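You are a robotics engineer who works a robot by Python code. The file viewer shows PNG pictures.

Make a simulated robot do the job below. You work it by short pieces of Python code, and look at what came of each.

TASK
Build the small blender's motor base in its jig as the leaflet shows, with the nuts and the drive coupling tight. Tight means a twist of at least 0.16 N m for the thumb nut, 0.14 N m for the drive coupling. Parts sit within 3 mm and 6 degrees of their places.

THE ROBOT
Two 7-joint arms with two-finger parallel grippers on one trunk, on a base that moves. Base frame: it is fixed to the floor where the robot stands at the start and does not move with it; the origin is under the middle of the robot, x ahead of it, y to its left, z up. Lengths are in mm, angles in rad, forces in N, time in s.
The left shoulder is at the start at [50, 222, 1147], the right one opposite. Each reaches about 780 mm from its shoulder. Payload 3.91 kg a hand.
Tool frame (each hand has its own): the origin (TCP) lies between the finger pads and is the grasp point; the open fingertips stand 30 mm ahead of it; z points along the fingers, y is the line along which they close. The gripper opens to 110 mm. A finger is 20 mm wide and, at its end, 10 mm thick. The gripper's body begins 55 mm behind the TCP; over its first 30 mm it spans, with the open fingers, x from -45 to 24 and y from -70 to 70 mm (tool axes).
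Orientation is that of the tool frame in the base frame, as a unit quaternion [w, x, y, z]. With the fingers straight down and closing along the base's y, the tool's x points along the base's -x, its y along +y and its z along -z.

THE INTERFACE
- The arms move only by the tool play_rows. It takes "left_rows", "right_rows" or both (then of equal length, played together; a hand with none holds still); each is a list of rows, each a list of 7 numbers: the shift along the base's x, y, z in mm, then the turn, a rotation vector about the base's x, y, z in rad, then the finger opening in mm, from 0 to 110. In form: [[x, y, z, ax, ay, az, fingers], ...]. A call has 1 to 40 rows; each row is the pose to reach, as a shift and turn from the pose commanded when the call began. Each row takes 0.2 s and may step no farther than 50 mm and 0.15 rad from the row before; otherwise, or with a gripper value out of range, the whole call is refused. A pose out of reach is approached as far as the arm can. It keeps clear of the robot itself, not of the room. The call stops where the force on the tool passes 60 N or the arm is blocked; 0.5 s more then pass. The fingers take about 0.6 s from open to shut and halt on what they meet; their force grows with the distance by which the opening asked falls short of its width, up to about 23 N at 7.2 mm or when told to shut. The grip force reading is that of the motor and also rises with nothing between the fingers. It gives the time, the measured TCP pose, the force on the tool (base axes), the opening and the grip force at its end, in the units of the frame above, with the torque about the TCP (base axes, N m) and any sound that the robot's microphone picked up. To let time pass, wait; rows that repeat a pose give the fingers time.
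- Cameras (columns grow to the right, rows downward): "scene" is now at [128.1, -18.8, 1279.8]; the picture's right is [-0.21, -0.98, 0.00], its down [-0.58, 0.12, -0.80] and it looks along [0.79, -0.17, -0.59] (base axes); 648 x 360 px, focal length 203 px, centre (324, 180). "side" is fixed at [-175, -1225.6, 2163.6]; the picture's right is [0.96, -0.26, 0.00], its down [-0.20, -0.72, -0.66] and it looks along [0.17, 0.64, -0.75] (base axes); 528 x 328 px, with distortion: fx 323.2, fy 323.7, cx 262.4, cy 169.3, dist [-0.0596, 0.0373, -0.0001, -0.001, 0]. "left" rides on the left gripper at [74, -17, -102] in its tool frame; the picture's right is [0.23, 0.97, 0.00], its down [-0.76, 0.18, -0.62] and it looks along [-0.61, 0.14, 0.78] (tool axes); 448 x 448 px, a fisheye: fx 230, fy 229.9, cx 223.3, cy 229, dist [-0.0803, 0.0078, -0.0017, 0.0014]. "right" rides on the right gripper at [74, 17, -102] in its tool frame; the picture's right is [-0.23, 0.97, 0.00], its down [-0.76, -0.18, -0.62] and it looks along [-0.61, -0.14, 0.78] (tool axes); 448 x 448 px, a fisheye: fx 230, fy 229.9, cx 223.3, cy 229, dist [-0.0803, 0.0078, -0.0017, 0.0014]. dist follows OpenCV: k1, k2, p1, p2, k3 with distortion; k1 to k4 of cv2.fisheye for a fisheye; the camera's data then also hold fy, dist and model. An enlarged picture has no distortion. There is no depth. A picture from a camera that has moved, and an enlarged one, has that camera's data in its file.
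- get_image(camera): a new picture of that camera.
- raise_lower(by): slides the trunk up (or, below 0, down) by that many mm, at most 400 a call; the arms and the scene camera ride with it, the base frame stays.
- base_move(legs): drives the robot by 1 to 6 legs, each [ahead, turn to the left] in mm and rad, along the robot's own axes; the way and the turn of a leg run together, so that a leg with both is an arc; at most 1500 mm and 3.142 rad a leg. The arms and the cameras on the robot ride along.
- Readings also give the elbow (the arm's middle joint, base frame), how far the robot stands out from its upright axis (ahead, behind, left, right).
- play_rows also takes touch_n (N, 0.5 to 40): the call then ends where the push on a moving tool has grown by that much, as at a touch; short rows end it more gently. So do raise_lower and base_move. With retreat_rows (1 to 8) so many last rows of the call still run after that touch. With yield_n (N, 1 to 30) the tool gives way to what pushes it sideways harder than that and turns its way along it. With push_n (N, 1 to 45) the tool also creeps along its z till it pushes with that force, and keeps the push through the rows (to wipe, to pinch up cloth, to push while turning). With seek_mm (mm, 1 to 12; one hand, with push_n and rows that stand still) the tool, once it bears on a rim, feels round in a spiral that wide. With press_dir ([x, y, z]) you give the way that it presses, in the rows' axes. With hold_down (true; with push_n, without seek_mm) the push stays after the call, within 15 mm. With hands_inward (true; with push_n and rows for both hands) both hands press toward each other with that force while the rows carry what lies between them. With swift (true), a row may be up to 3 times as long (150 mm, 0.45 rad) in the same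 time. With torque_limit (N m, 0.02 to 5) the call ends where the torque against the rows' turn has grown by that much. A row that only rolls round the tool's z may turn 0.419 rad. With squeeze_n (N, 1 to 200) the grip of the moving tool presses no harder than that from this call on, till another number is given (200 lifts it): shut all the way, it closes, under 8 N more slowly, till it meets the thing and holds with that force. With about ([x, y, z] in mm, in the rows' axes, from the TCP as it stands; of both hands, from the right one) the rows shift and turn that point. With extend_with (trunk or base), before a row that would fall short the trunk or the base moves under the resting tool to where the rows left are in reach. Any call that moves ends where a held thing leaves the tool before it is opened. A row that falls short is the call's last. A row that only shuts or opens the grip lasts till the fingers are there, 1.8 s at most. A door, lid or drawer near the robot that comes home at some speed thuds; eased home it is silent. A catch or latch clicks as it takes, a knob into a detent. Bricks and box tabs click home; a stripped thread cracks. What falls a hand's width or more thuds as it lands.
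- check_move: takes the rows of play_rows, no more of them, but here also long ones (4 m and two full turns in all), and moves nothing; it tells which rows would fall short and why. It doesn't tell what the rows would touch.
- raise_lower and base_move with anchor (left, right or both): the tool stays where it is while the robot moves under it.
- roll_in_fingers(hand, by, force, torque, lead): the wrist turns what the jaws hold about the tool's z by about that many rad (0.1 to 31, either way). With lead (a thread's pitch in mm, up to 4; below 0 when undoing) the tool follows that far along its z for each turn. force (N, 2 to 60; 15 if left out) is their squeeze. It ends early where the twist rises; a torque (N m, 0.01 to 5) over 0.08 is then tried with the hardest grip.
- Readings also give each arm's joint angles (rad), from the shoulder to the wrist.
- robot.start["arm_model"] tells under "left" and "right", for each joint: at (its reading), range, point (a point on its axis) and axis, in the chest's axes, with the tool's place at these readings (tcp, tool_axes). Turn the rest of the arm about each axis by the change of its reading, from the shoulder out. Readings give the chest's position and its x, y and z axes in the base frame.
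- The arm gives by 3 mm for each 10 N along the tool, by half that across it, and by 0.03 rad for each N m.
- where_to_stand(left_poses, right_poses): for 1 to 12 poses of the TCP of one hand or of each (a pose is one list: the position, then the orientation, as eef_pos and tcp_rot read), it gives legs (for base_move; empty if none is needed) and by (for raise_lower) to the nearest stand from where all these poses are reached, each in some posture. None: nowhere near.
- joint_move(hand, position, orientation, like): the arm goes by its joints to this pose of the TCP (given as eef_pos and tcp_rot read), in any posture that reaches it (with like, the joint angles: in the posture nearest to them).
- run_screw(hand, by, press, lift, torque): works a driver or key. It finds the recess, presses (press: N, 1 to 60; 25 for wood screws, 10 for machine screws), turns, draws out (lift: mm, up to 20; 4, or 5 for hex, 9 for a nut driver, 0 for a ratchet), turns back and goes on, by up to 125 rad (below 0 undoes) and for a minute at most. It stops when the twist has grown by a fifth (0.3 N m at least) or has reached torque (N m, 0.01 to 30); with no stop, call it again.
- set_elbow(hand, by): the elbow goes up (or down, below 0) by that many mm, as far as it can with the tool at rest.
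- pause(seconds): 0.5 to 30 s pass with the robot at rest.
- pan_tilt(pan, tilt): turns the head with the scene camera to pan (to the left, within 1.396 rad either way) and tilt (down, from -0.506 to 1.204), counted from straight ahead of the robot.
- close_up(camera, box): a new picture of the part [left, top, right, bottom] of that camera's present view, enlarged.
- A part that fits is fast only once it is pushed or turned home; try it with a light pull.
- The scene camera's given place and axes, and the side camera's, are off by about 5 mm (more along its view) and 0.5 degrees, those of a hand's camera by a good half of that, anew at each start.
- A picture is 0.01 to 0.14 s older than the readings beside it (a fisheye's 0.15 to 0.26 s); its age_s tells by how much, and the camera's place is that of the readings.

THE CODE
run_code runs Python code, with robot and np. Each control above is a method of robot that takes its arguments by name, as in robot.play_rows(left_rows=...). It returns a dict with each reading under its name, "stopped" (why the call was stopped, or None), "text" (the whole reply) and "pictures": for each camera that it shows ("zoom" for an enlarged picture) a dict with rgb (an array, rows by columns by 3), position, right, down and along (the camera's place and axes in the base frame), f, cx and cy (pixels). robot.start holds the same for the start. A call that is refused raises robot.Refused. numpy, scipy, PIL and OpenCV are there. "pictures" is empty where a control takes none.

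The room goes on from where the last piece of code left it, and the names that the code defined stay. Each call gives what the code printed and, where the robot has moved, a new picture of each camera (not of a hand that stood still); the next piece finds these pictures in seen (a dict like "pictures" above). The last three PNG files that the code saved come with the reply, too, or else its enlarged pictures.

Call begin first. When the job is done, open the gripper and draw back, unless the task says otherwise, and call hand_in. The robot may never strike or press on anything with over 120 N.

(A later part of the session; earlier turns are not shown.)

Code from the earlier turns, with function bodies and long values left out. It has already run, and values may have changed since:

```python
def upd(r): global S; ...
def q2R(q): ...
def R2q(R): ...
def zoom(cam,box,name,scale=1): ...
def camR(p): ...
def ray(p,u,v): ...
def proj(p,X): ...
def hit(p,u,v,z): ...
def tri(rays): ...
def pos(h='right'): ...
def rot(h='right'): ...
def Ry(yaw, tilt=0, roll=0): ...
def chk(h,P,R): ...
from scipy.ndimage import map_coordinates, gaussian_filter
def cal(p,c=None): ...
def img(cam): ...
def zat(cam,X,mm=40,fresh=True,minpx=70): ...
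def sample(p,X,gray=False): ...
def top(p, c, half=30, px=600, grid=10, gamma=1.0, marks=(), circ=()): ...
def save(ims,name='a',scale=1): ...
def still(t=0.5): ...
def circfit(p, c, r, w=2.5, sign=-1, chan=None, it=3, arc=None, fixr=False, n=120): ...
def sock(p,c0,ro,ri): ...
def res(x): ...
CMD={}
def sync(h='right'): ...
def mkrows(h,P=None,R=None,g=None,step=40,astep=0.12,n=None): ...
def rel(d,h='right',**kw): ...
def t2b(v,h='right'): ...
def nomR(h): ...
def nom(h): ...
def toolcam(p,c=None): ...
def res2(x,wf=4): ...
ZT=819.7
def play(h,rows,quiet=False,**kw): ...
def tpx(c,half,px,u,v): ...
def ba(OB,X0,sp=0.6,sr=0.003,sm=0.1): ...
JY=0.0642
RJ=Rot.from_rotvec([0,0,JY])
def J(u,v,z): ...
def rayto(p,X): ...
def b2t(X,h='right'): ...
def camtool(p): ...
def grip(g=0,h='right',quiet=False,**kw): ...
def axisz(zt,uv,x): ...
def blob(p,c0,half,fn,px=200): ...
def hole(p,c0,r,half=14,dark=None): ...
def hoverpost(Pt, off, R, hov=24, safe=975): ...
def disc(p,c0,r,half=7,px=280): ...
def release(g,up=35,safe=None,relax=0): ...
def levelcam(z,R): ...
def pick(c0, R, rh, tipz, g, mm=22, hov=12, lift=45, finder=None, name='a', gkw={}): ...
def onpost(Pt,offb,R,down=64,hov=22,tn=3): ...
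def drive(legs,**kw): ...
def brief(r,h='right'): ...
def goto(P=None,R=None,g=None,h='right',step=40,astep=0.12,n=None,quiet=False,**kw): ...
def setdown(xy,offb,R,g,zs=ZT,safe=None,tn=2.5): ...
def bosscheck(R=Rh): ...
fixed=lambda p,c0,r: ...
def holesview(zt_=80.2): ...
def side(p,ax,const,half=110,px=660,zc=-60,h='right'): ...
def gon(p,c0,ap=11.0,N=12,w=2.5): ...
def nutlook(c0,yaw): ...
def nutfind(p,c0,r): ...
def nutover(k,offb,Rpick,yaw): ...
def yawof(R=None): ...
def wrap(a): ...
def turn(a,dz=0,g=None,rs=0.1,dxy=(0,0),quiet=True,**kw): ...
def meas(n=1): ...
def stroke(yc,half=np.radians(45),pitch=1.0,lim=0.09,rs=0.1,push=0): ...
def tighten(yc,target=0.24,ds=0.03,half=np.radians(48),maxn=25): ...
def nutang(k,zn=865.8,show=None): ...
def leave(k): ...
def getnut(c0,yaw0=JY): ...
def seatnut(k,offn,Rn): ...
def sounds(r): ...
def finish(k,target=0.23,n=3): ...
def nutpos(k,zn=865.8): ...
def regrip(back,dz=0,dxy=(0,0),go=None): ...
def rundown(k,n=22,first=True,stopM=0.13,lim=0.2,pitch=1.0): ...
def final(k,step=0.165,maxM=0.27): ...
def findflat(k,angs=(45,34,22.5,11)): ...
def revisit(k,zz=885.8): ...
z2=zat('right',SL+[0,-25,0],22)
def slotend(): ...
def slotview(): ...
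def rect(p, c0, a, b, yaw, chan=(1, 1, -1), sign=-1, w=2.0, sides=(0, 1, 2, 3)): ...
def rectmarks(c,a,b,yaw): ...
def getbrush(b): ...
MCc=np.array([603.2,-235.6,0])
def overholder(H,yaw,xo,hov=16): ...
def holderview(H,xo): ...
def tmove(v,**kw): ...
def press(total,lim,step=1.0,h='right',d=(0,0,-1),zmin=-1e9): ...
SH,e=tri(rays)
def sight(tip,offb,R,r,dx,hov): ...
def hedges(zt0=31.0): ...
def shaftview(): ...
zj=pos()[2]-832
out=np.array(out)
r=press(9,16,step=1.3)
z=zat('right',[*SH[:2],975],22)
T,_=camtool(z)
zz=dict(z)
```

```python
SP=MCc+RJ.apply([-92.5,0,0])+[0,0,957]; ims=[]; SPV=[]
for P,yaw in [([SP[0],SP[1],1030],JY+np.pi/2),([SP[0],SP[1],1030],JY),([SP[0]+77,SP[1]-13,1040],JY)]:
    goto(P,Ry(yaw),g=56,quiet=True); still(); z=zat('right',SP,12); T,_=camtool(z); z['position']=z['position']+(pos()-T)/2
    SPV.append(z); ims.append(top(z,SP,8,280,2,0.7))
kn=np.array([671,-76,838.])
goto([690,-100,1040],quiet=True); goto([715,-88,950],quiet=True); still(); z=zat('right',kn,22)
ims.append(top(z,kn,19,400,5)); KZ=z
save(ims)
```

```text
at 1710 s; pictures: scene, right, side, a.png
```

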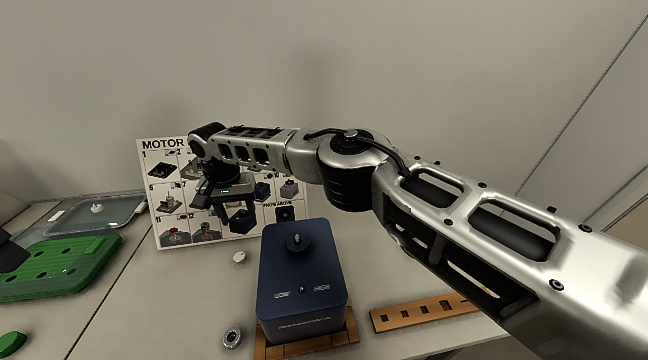

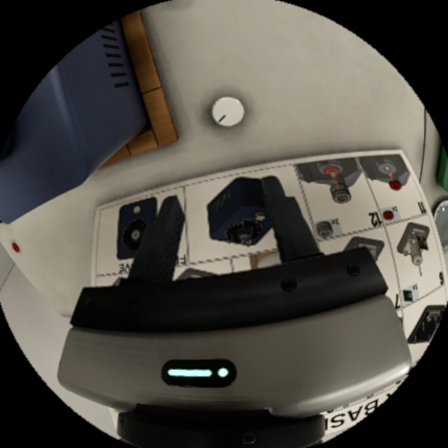

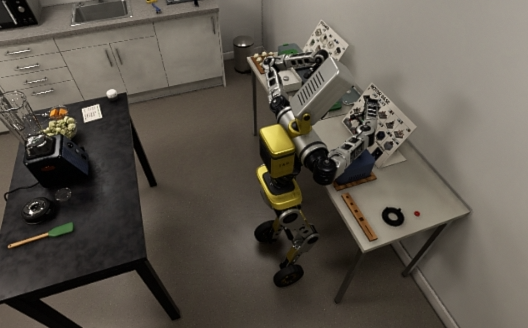

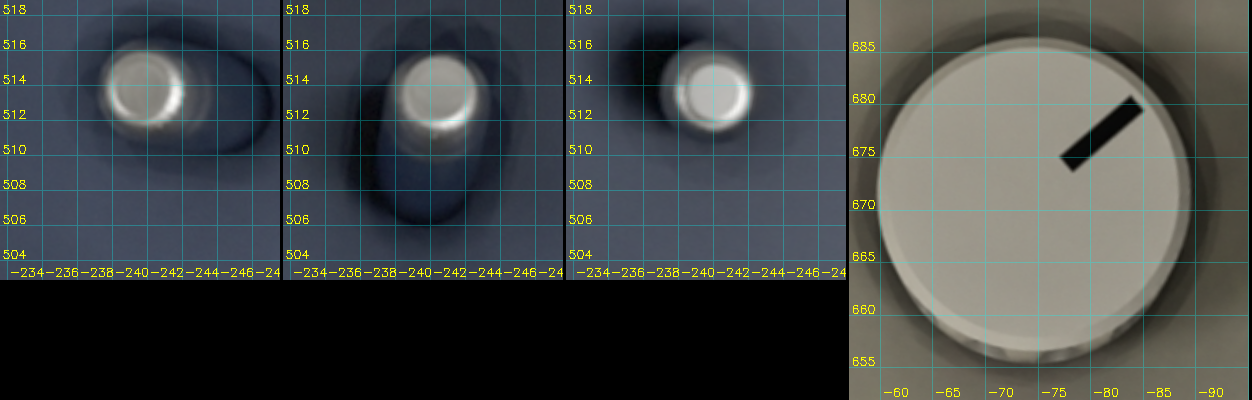

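```python
SP=np.array([513.7,-242.1,957.])
def knobfind(p,c0,r):
    c,rr,e=circfit(p,c0,r,2.0,0); return c,rr,e
def pointer(p,c):
    t=top(p,c,15,300,0).astype(float).mean(-1); yy,xx=np.mgrid[:300,:300]; rr=np.hypot(xx-149.5,yy-149.5)/10
    m=(rr<13.5)&(t<0.45*np.median(t[rr<12])); P=np.c_[-(yy[m]-149.5),-(xx[m]-149.5)]/10; mu=P.mean(0)
    w,V=np.linalg.eigh(np.cov(P.T)); v=V[:,1]*np.sign(V[:,1]@mu)
    return np.degrees(np.arctan2(mu[1],mu[0])).round(1),np.degrees(np.arctan2(v[1],v[0])).round(1),m.sum()
print(knobfind(KZ,[671.7,-74.6,838],13.8),pointer(KZ,[671.7,-74.6,838]))
Rk=Ry(-0.4)
goto([672,-75,930],Rk,g=44,quiet=True)
c2,r2=pick([671.7,-74.6,838],Rk,13.9,ZT+4.5,44,mm=24,finder=knobfind,lift=50)
z2=zat('right',pos()+c2,24); zl=levelcam(z2,Rk); print(pointer(zl,c2))
```

```text
(array([671.53, -74.58, 838.  ]), np.float64(14.907361926626894), 0.003158501564144528) (np.float64(-49.0), np.float64(-49.3), np.int64(1635))
seen [671.66 -74.61 838.  ] 14.89 0.01 tool [672.53 -73.33 879.44]
Traceback (most recent call last):
  File "code137", line 13, in <module>
    c2,r2=pick([671.7,-74.6,838],Rk,13.9,ZT+4.5,44,mm=24,finder=knobfind,lift=50)
          ~~~~^^^^^^^^^^^^^^^^^^^^^^^^^^^^^^^^^^^^^^^^^^^^^^^^^^^^^^^^^^^^^^^^^^^
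  File "code44", line 15, in pick
    if np.hypot(d[0],d[1])>9 or abs(r-rh)>0.6: save([z,top(z,c0,mm,448,5,circ=[(*c[:2],r)])],name); raise Exception('check')
                                                                                                    ^^^^^^^^^^^^^^^^^^^^^^^^
Exception: check
at 1713 s; pictures: scene, right, side, a.png
```

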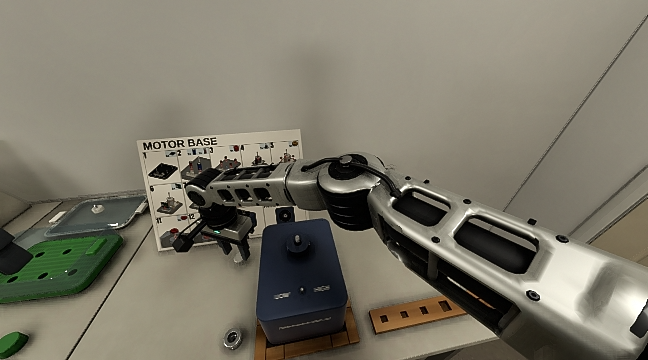

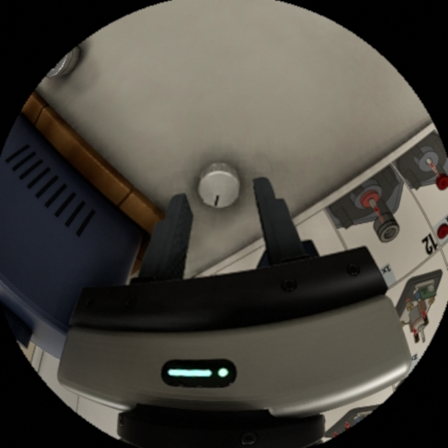

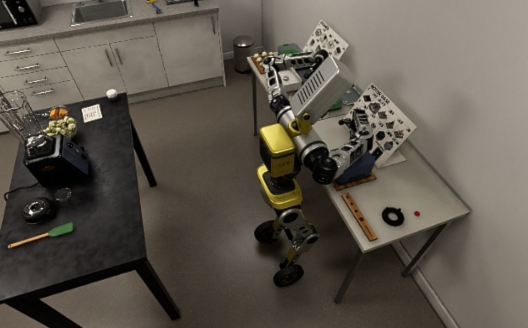

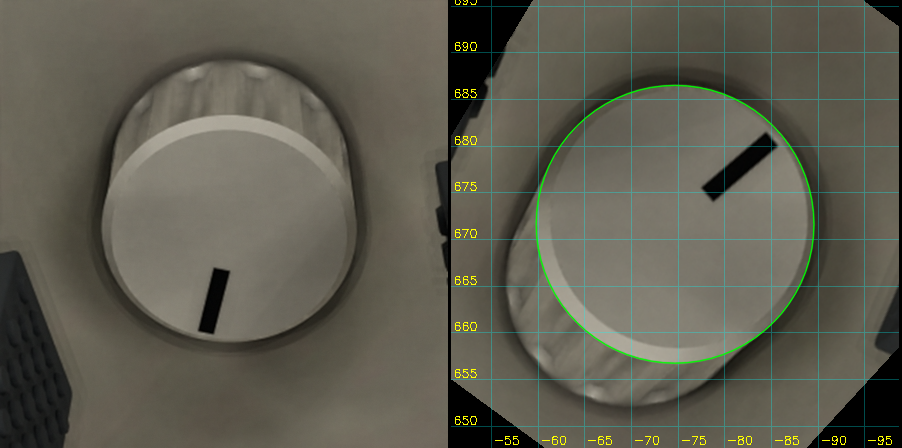

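```python
c2,r2=pick([671.7,-74.6,838],Rk,14.9,ZT+4.5,44,mm=24,finder=knobfind,lift=50)
z2=zat('right',pos()+c2,24); zl=levelcam(z2,Rk); pk=pointer(zl,c2); print(pk)
```

```text
seen [671.63 -74.57 838.  ] 14.86 0.0 tool [672.68 -73.44 879.64]
r pos [670.6, -75.4, 854.0] rv [0.0, -0.002, -0.401] F [0.1, 0.6, 0.3] M [-0.02, 0.0, -0.02] op 43.7 gf 0.2
r pos [670.6, -75.6, 853.9] rv [0.0, -0.002, -0.401] F [0.6, -0.2, 0.2] M [-0.01, -0.02, -0.02] op 28.4 gf 23.8 meanF [-0.02, 0.19, 0.09]
r pos [671.5, -75.5, 904.9] rv [0.002, 0.0, -0.401] F [-0.1, -0.8, -0.1] M [-0.01, 0.02, 0.02] op 28.4 gf 23.0 meanF [0.32, 0.08, -0.31]
expected [  0.51   0.51 -16.05] found [ -0.12   0.18 -16.05] 13.712 0.04
(np.float64(9.7), np.float64(95.7), np.int64(3086))
at 1719 s; pictures: scene, right, side, a.png
```

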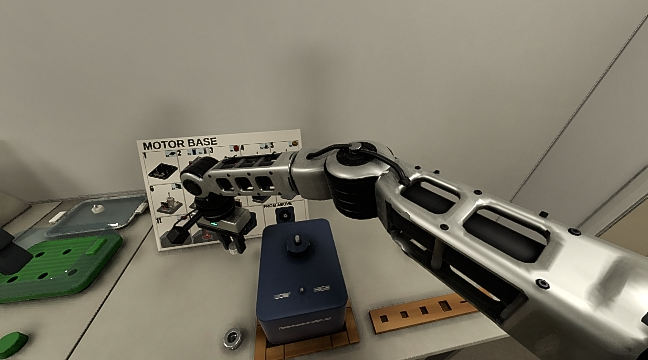

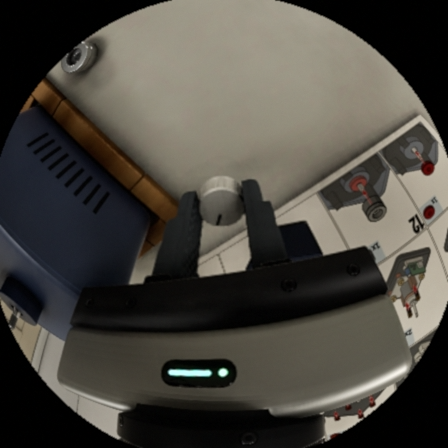

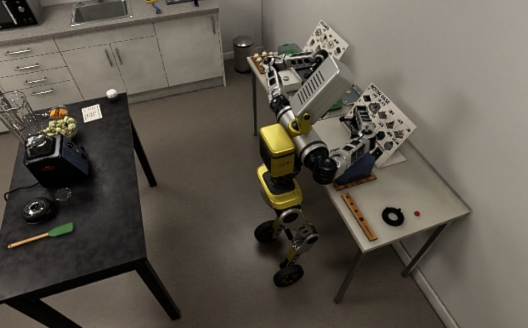

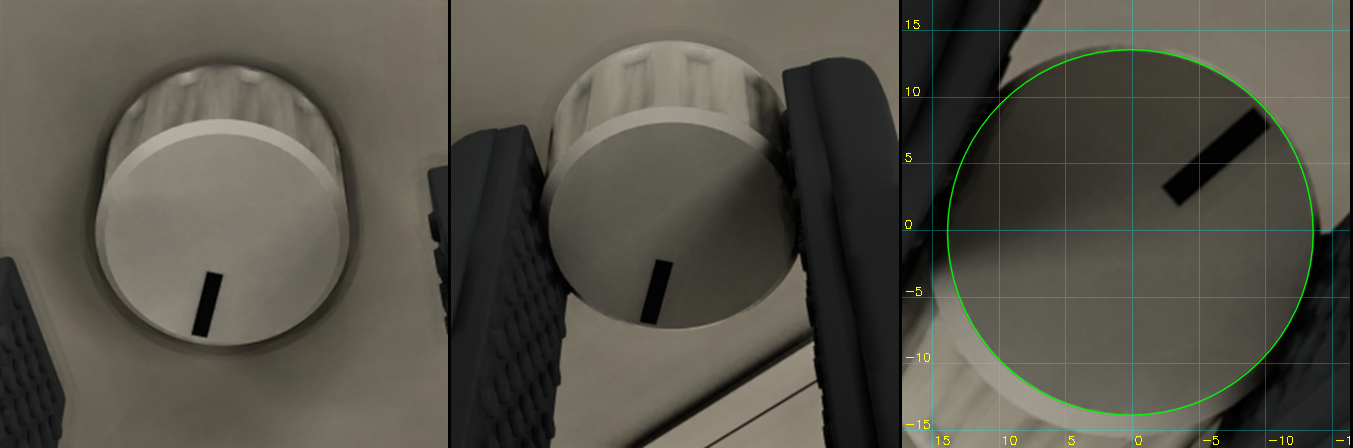

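```python
Rk2=Ry(0.530); offb=(Rk2*Rk.inv()).apply([-0.3,0.3,-34.3])
goto([*CMD['right'][0][:2],1045],quiet=True); goto([540,-150,1045],Rk2,quiet=True)
d,im=sight(SP,offb,Rk2,1.6,22,10)
if np.hypot(d[0]+22,d[1])<2.5:
    rel([d[0],d[1],0],step=10,quiet=True); brief(still())
    r=rel([0,0,-24],step=1,touch_n=3); print('underside',pos()[2]-34.3)
save([im,zat('scene',SP,35)])
```

```text
tip [ 512.88 -241.42  957.  ] 0.29 move [-21.97   0.52  -9.83]
r pos [513.1, -242.5, 1001.4] rv [0.0, 0.002, 0.532] F [0.4, -0.3, 0.1] M [-0.01, 0.02, 0.02] op 28.4 gf 23.1 meanF [-0.11, 0.4, 0.49]
r pos [513.8, -241.7, 993.5] rv [0.0, 0.002, 0.532] F [-0.2, 0.0, 0.9] M [-0.01, -0.02, -0.01] op 28.4 gf 22.7 stopped in row 11 (right hand): the force on the tool changed by as much as was asked
underside 959.2
at 1729 s; pictures: scene, right, side, a.png
```

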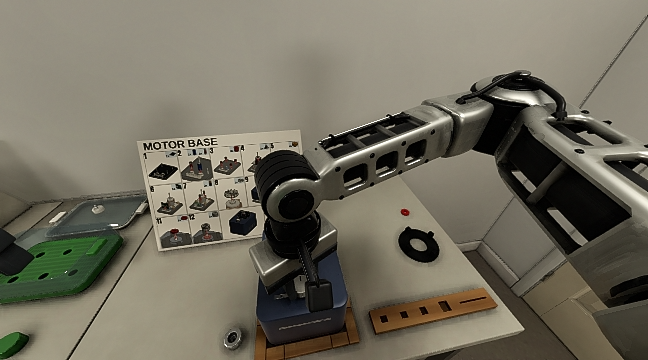

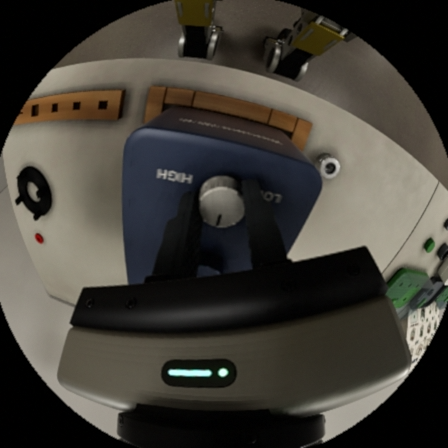

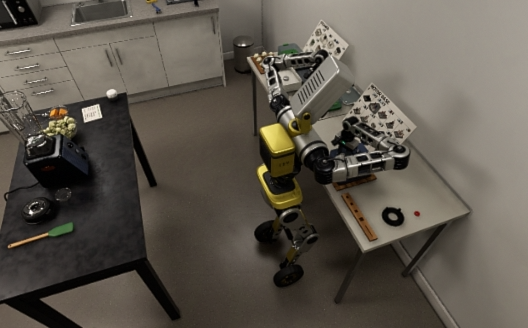

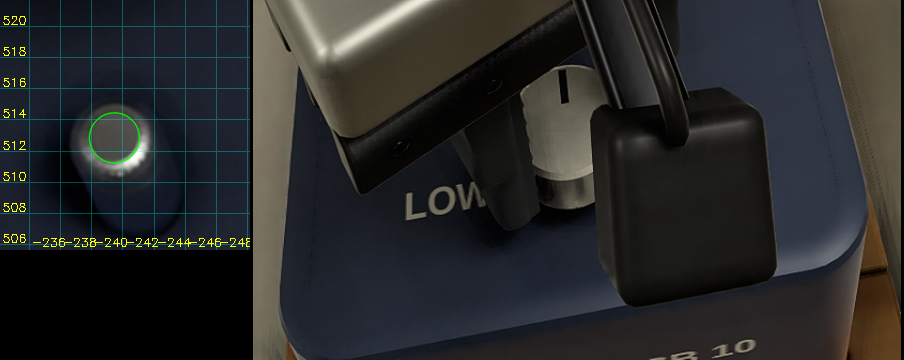

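```python
r=play('right',[[0,0,0,0,0,0,0]]*10,push_n=6,seek_mm=2.5); print('underside',pos()[2]-34.3)
save([zat('right',t2b([0,0,22]),24),zat('scene',SP,35)])
```

```text
r pos [512.0, -243.2, 981.4] rv [0.006, 0.0, 0.528] F [-0.4, -0.5, -0.1] M [0.01, 0.0, -0.01] op 28.4 gf 22.9 meanF [0.12, -0.22, 4.29] the right tool went since the first touch: [-2.1, -0.7, -10.6] heard: snap stopped in row 10 (right hand): it sank and bears again, or is held from two sides; the commanded pose is now the measured one
underside 947.1
at 1733 s; pictures: scene, right, side, a.png
```

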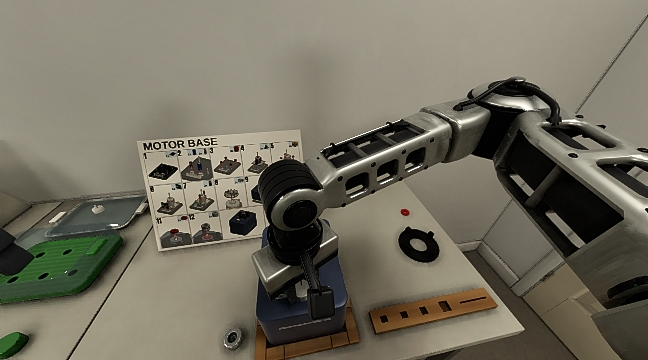

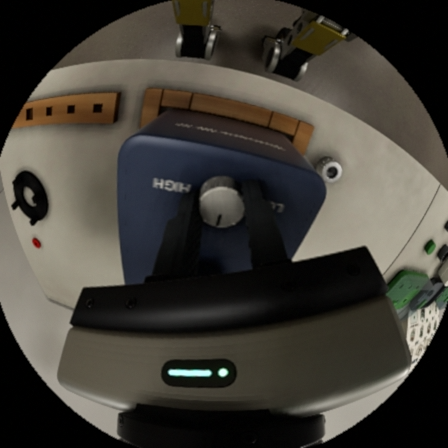

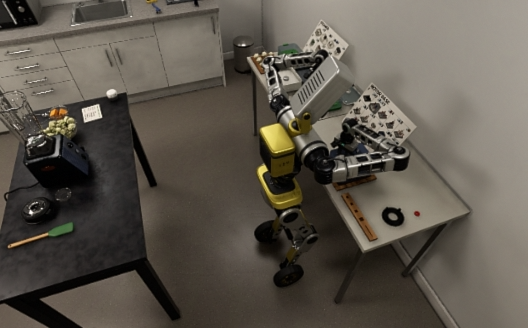

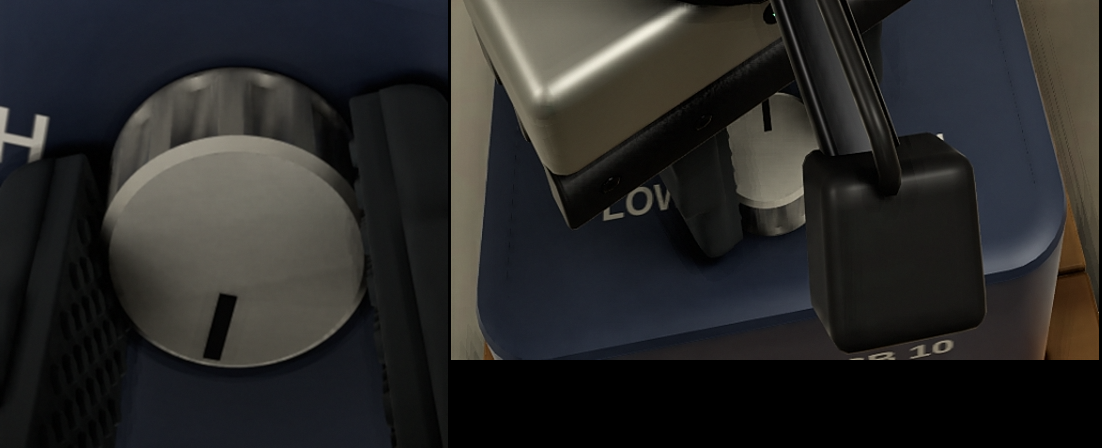

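```python
r=press(3,5)
release(42,35,1050,relax=1.5)
goto([640,-450,1050],Ry(JY),g=110,quiet=True)
rg=np.array([668,-567,826.]); RGV=[]
for P in([740,-580,1000],[668,-567,940]):
    goto(P,quiet=True); still(); RGV.append(zat('right',rg,62))
save([top(z,rg,60,540,10,0.45) for z in RGV]+[(255*(RGV[1]['rgb']/255)**.45).astype(np.uint8)])
```

```text
[ 512.  -243.2  981.4] [ 0.18 -0.21  2.92] [0.0, 0.05, 0.01]
[ 512.  -243.2  981.4] [-0.26 -0.43  5.  ] [0.0, 0.03, 0.01]
[ 512.  -243.2  981.4] [ 0.18 -1.19  7.74] [0.0, 0.05, -0.01]
at 1744 s; pictures: scene, right, side, a.png
```

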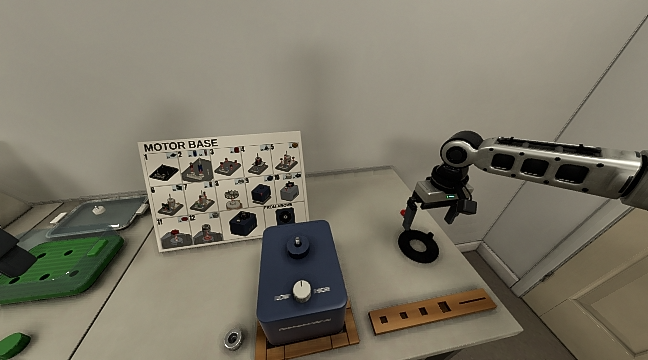

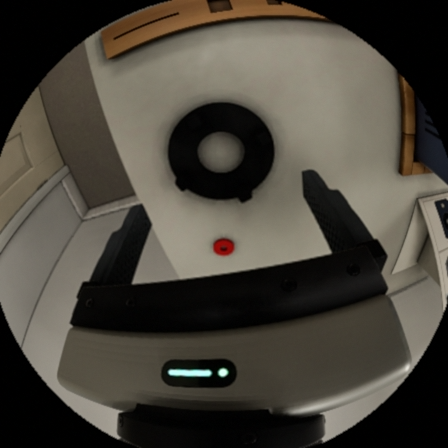

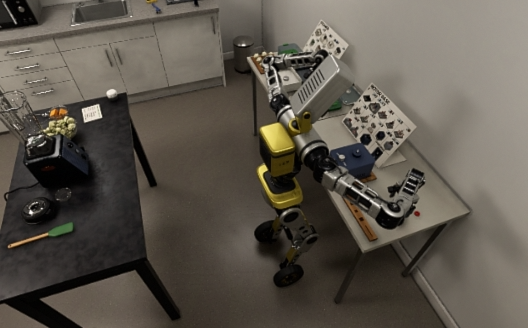

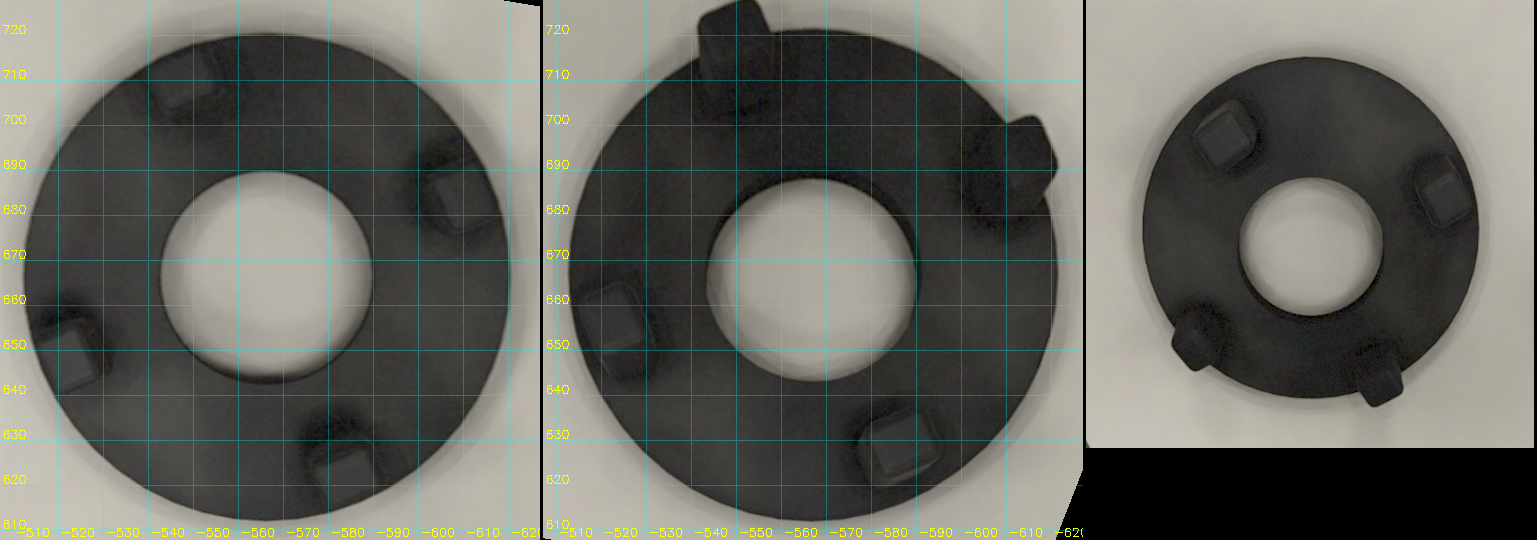

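```python
def ringfind(p,c0,r):
    away=np.arctan2(*(np.array(c0)-p['position'])[[1,0]])
    return circfit(p,c0,r,2.5,-1,arc=(away+np.pi-1.35,away+np.pi+1.35),fixr=True)
print(circfit(RGV[0],[666.3,-566.2,825.7],23.6,2,-1),circfit(RGV[0],[666.3,-566.2,825.7],54,2,1),ringfind(RGV[1],[666.3,-566.2,825.7],23.6))
Rr=Ry(np.radians(21.7))
goto([666.3,-566.2,930],Rr,g=110,quiet=True)
c2,r2=pick([666.3,-566.2,825.7],Rr,23.6,831,110,mm=58,hov=32,finder=ringfind,lift=50)
```

```text
(array([ 666.44, -566.25,  825.7 ]), np.float64(23.362661442502702), 0.04382662120328354) (array([ 666.45, -566.28,  825.7 ]), np.float64(54.290441328265196), 0.0012535321526524134) (array([ 666.97, -566.98,  825.7 ]), 23.6, 0.10148571169563603)
seen [ 667.65 -566.61  825.7 ] 23.6 0.07 tool [ 666.96 -565.42  888.  ]
r pos [666.6, -567.3, 860.7] rv [-0.002, 0.0, 0.376] F [-0.2, -0.3, 0.0] M [0.02, 0.01, 0.0] op 109.7 gf 0.1
r pos [666.7, -567.3, 860.7] rv [-0.002, 0.0, 0.376] F [0.1, -0.4, -0.2] M [0.01, 0.02, 0.02] op 99.6 gf 23.2 meanF [-0.03, -0.06, 0.0]
r pos [667.1, -567.6, 909.8] rv [-0.002, 0.0, 0.376] F [0.3, -0.1, 0.0] M [0.01, 0.01, -0.01] op 99.6 gf 23.6 meanF [-0.41, 0.06, -0.87]
expected [  0.47   0.35 -35.15] found [ -0.68  -0.32 -35.15] 23.6 0.1
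at 1752 s; pictures: scene, right, side, a.png
```

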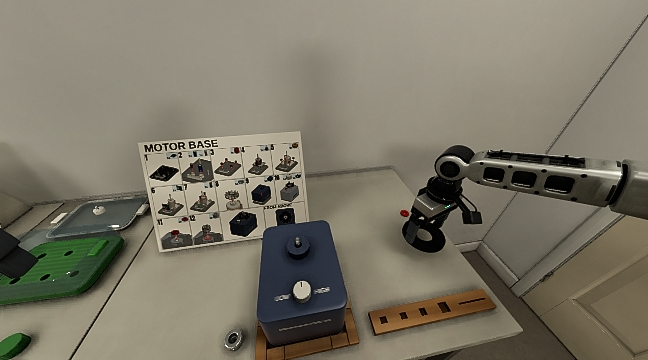

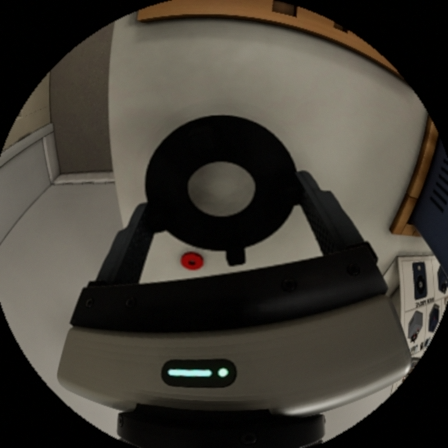

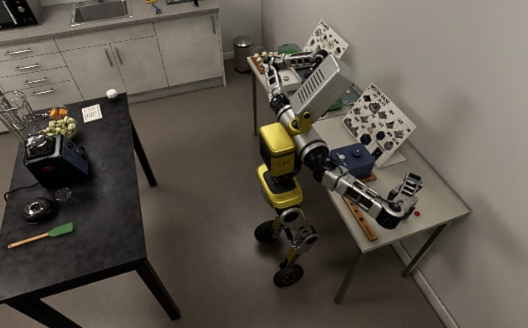

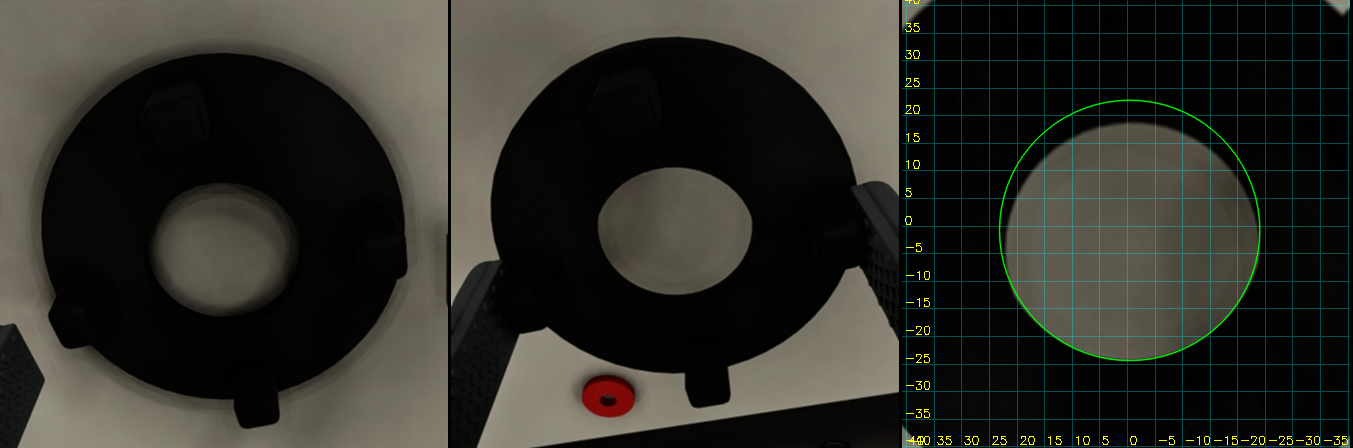

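```python
print(pos(), CMD['right'])
```

```text
[ 667.1 -567.6  909.8] (array([ 666.97, -567.46,  910.5 ]), Rotation.from_matrix(array([[-0.93, -0.37, -0.  ],
                            [-0.37,  0.93, -0.  ],
                            [ 0.  , -0.  , -1.  ]])))
at 1752 s; pictures: none, as the robot has not moved
```

```python
Rr2=Ry(0.850)
goto([667,-567.5,1060],Rr,quiet=True)
goto([603.3+0.5,-236.3,1060],Rr2)
still()
z=zat('right',SH,70)
z1=zat('right',SH,14)
T,Rc=camtool(z1); print(T,pos())
c,_,e=disc(z1,SH,3.0,half=7); print(c,e)
save([z,z1],'a')
```

```text
r pos [604.7, -235.6, 1061.4] rv [0.008, 0.004, 0.845] F [-0.5, 0.0, -0.8] M [-0.02, -0.02, -0.01] op 99.6 gf 23.3
[ 605.19 -236.24 1062.43] [ 604.7 -235.7 1061.3]
[ 603.74 -235.44  985.44] 0.558618848294862
at 1756 s; pictures: scene, right, side, a.png
```

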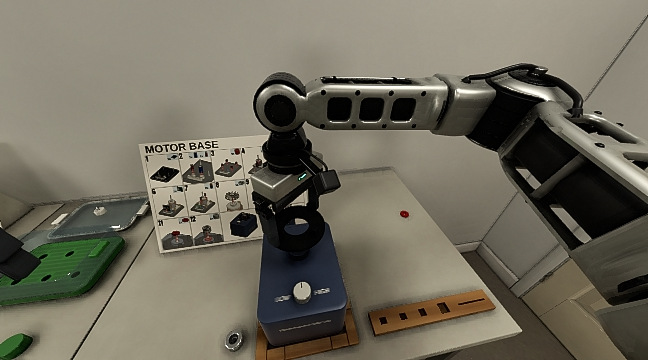

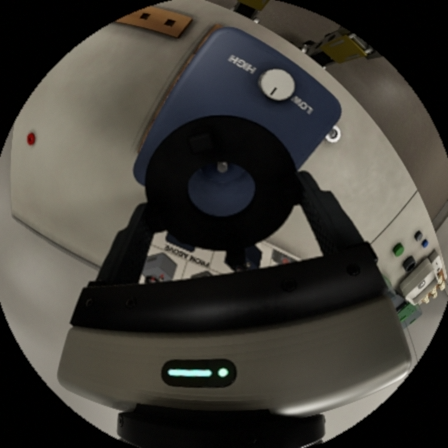

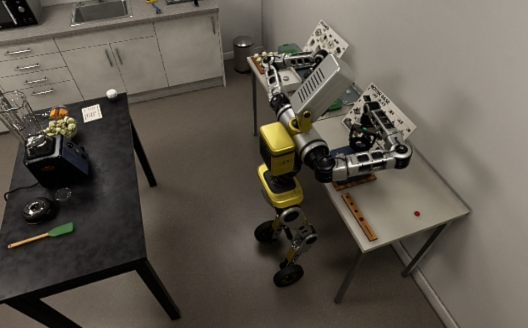

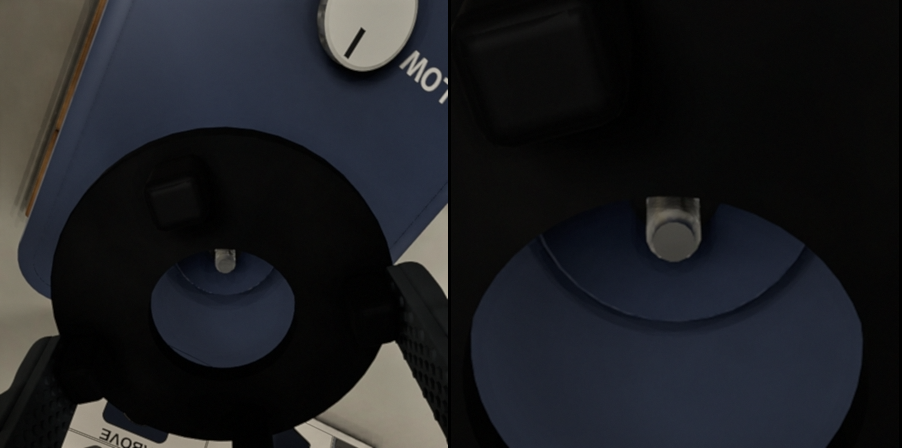

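```python
rel([-1.3,0.3,0],quiet=True,n=2)
r=rel([0,0,-50],step=8,touch_n=3)
still()
z=zat('right',[603,-236,968],40)
T,Rc=camtool(z); print(T,pos())
T2=(T+pos())/2; z['position']=z['position']+T2-T
c,_,e=disc(z,SH,3.0,half=7); print('tip',c,e)
ch,rh,e=hole(z,np.array([602.9,-235.9,964.3]),7.5); print('collar hole',ch,rh,e)
cr,rr,e=ringfind(z,T2+[-0.35,-0.4,-35.1],23.6); print('ring',cr,rr,e)
save([z,top(z,[603,-236,964.3],32,448,5,gamma=0.6,circ=[(*ch[:2],7.5),(*ch[:2],23)]),top(z,cr,32,448,5,gamma=0.6,circ=[(*cr[:2],23.6)])],'a')
```

```text
r pos [603.0, -236.1, 1009.4] rv [0.008, 0.004, 0.845] F [0.4, 0.6, -1.5] M [0.05, 0.0, -0.03] op 99.6 gf 23.4
[ 604.47 -235.15 1010.41] [ 602.9 -236.1 1009.6]
tip [ 603.19 -235.99  985.44] 0.6648186145553475
collar hole [ 603.37 -235.4   964.3 ] 7.540734022635811 0.0007179593113797637
ring [ 603.79 -233.61  974.91] 23.6 0.12515248460093925
at 1760 s; pictures: scene, right, side, a.png
```

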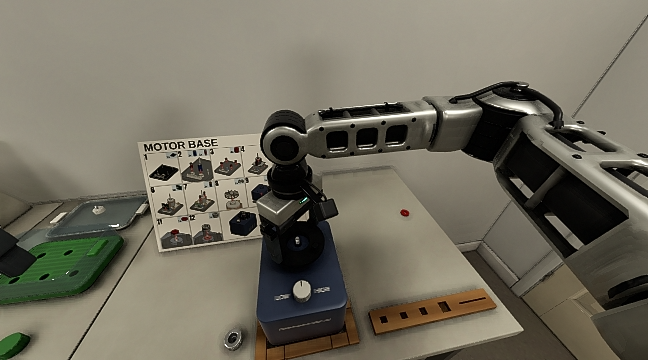

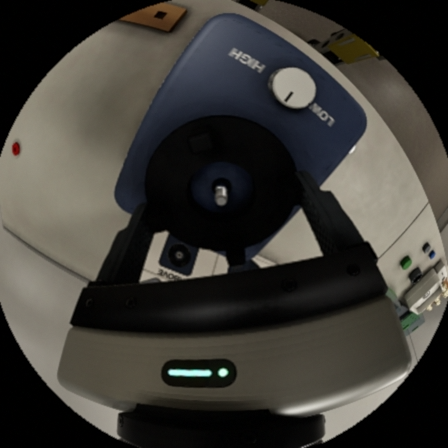

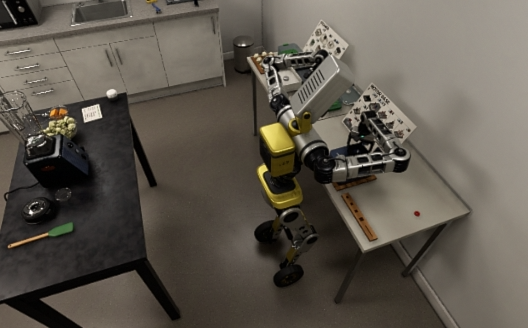

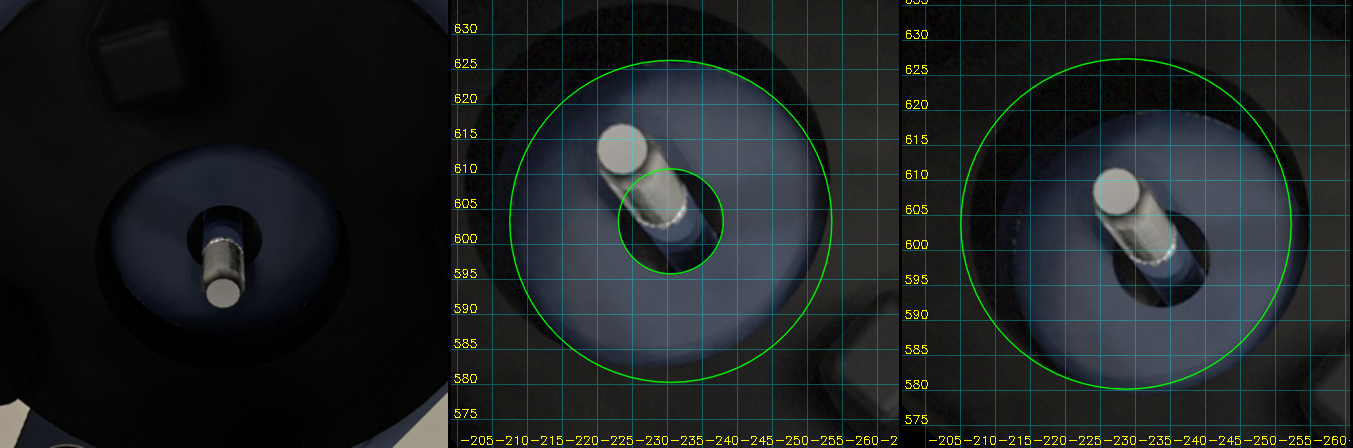

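```python
r=rel([0,0,-24],step=1.5,touch_n=4)
print(*sounds(r)); brief(still())
save([zat('right',[603,-236,960],70),zat('scene',[603,-236,960],80)],'a')
```

```text
r pos [603.4, -236.2, 988.4] rv [0.006, 0.004, 0.845] F [-0.7, -0.9, 0.6] M [-0.05, -0.02, 0.0] op 99.6 gf 23.2 stopped in row 16 (right hand): the force on the tool changed by as much as was asked

r pos [603.4, -236.2, 988.4] rv [0.006, 0.004, 0.845] F [0.1, -0.2, 0.3] M [-0.02, -0.02, -0.02] op 99.6 gf 22.7 meanF [-0.11, -0.39, 0.12]
at 1764 s; pictures: scene, right, side, a.png
```

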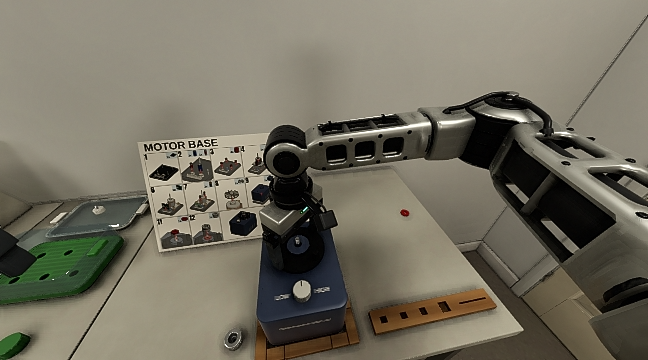

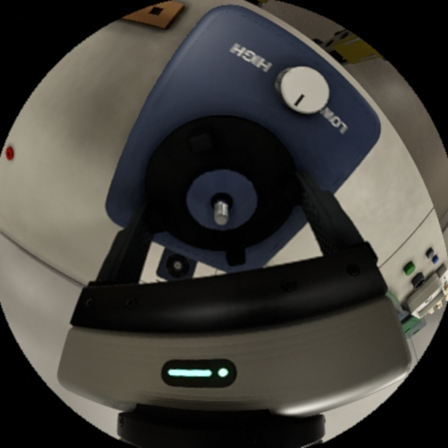

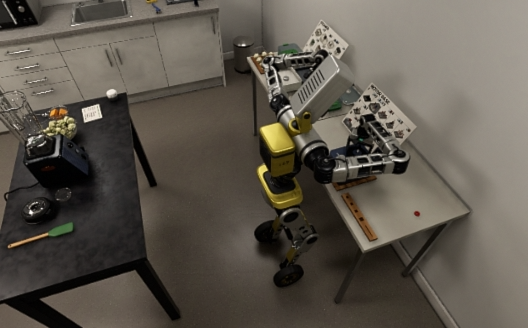

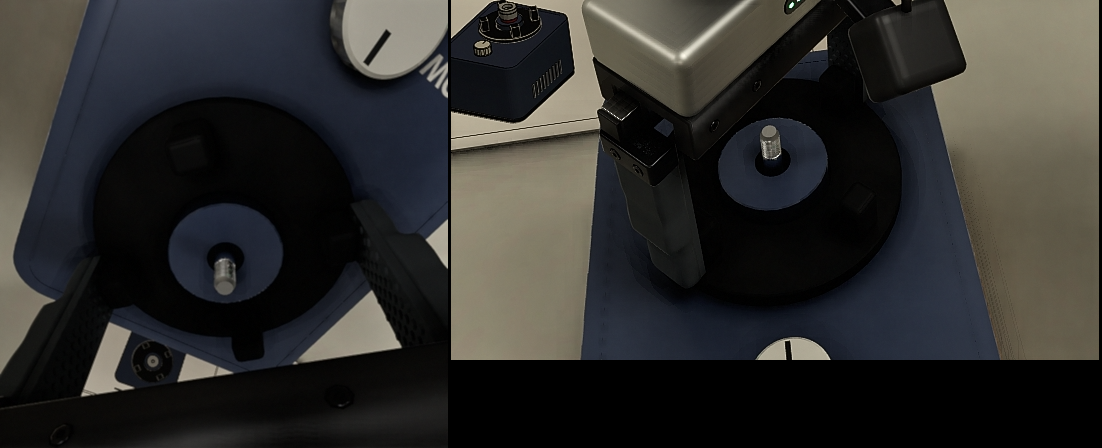

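```python
r=press(7,12,1.0)
play('right',[[0,0,4,0,0,0,0]]*3); sync(); brief(still())
```

```text
[ 603.3 -236.1  988.2] [-0.12  0.2   1.84] [-0.1, -0.13, -0.01]
[ 603.2 -236.   988. ] [0.04 0.34 4.24] [-0.17, -0.07, -0.08]
[ 603.2 -236.   988. ] [-0.47  0.4   4.52] [-0.12, -0.02, 0.02]
[ 603.2 -236.   988. ] [-0.12 -0.22  6.9 ] [-0.15, -0.01, 0.0]
[ 603.2 -236.   987.9] [-0.07 -0.46  9.68] [-0.14, 0.01, 0.01]
[ 603.2 -236.   987.9] [ 0.   -1.03 11.32] [-0.14, 0.0, 0.01]
[ 603.2 -236.   987.9] [-0.07 -1.05 13.78] [-0.21, 0.03, -0.02]
r pos [603.2, -236.1, 988.0] rv [0.0, 0.0, 0.845] F [0.5, 2.0, 4.0] M [-0.13, -0.09, 0.0] op 99.6 gf 23.0 meanF [-0.49, 2.31, 4.28]
r pos [603.2, -236.1, 988.0] rv [0.0, 0.0, 0.848] F [0.2, 2.4, 4.6] M [-0.15, -0.09, 0.02] op 99.6 gf 23.3 meanF [-0.09, 2.26, 3.88]
at 1770 s; pictures: scene, side
```

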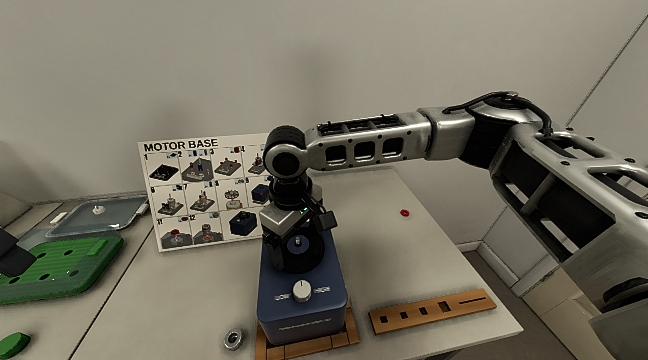

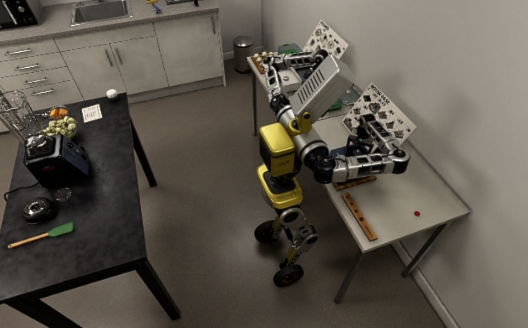

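```python
rel([0,0,1],quiet=True)
grip(110); rel([0,0,25],step=6,quiet=True); rel([0,0,60],quiet=True); still()
z=zat('right',[603,-236,955],75)
p=img('scene')
ims=[z,top(z,[603,-236,953.6],70,448,10,gamma=0.45,circ=[(603.1,-235.8,54)])]
save(ims,'a')
zs=[]
for box in ([160,212,196,256],[188,208,228,252],[220,180,262,245]):
    zs.append(robot.close_up(camera='scene',box=box)['pictures']['zoom'])
save(zs,'b')
```

```text
r pos [603.0, -236.1, 986.0] rv [0.0, 0.0, 0.848] F [-0.8, 0.1, 0.4] M [0.01, 0.01, 0.0] op 110.1 gf 0.0 meanF [-0.42, 0.17, 0.55]
at 1774 s; pictures: scene, right, side, a.png, b.png
```

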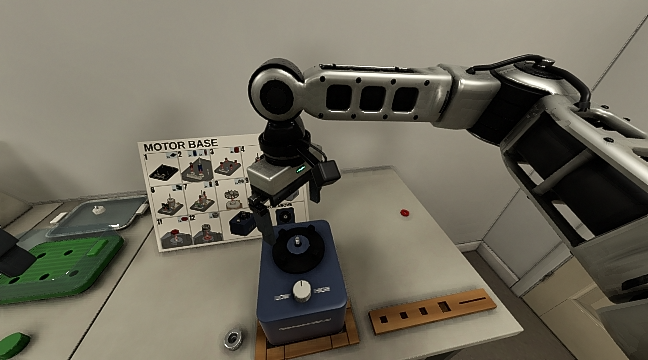

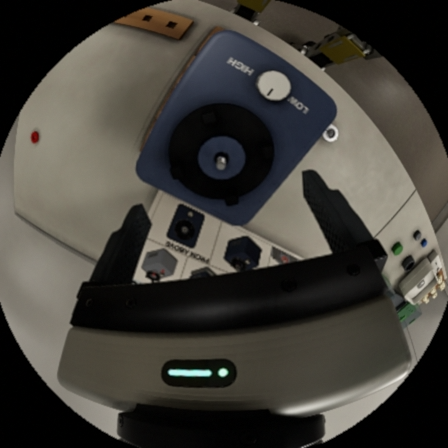

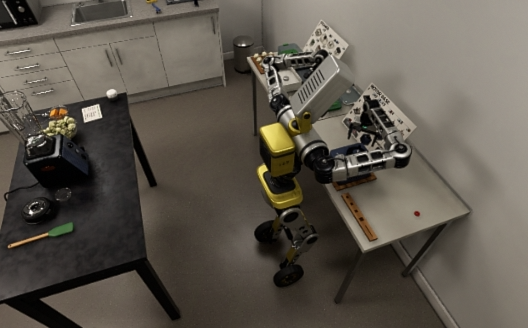

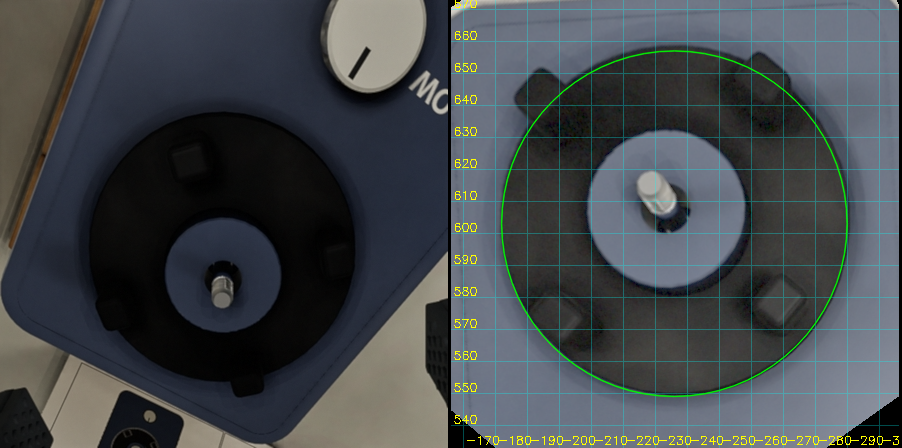

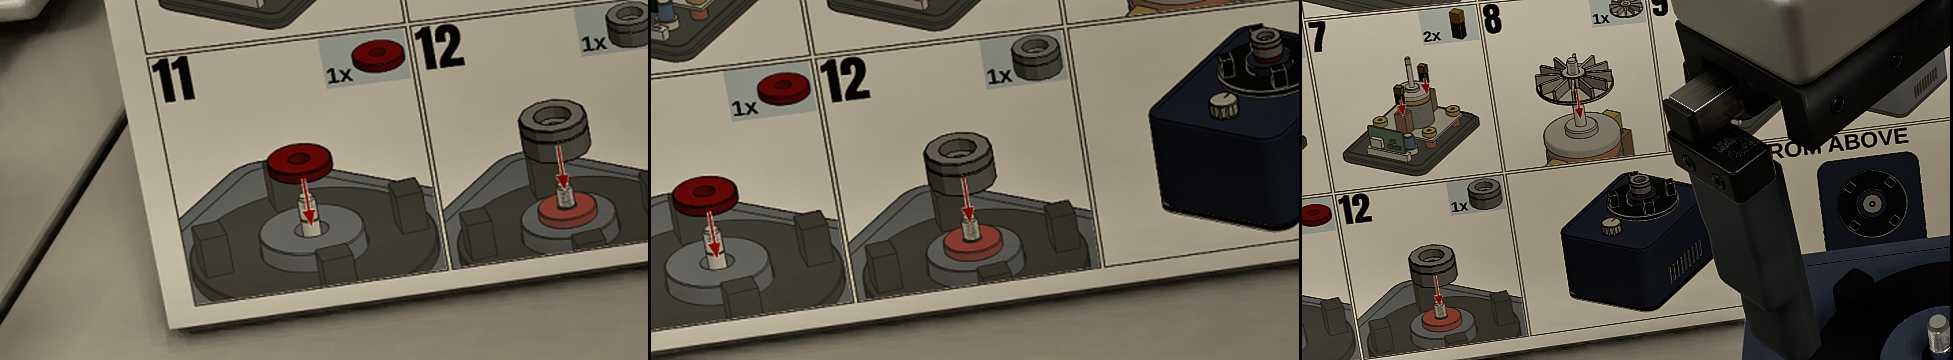

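```python
Rw=Ry(0.0642)
goto([790,-575,1060],Rw,g=50,quiet=True)
goto([795,-578,900],Rw); still()
z=zat('right',[800,-578,ZT+4],30)
save([z,top(z,[800,-578,ZT+5],25,448,5,gamma=0.7)],'a')
```

```text
r pos [795.3, -578.2, 899.4] rv [0.006, 0.0, 0.066] F [0.0, -0.1, 0.5] M [-0.03, 0.0, 0.02] op 50.0 gf 0.0
at 1778 s; pictures: scene, right, side, a.png
```

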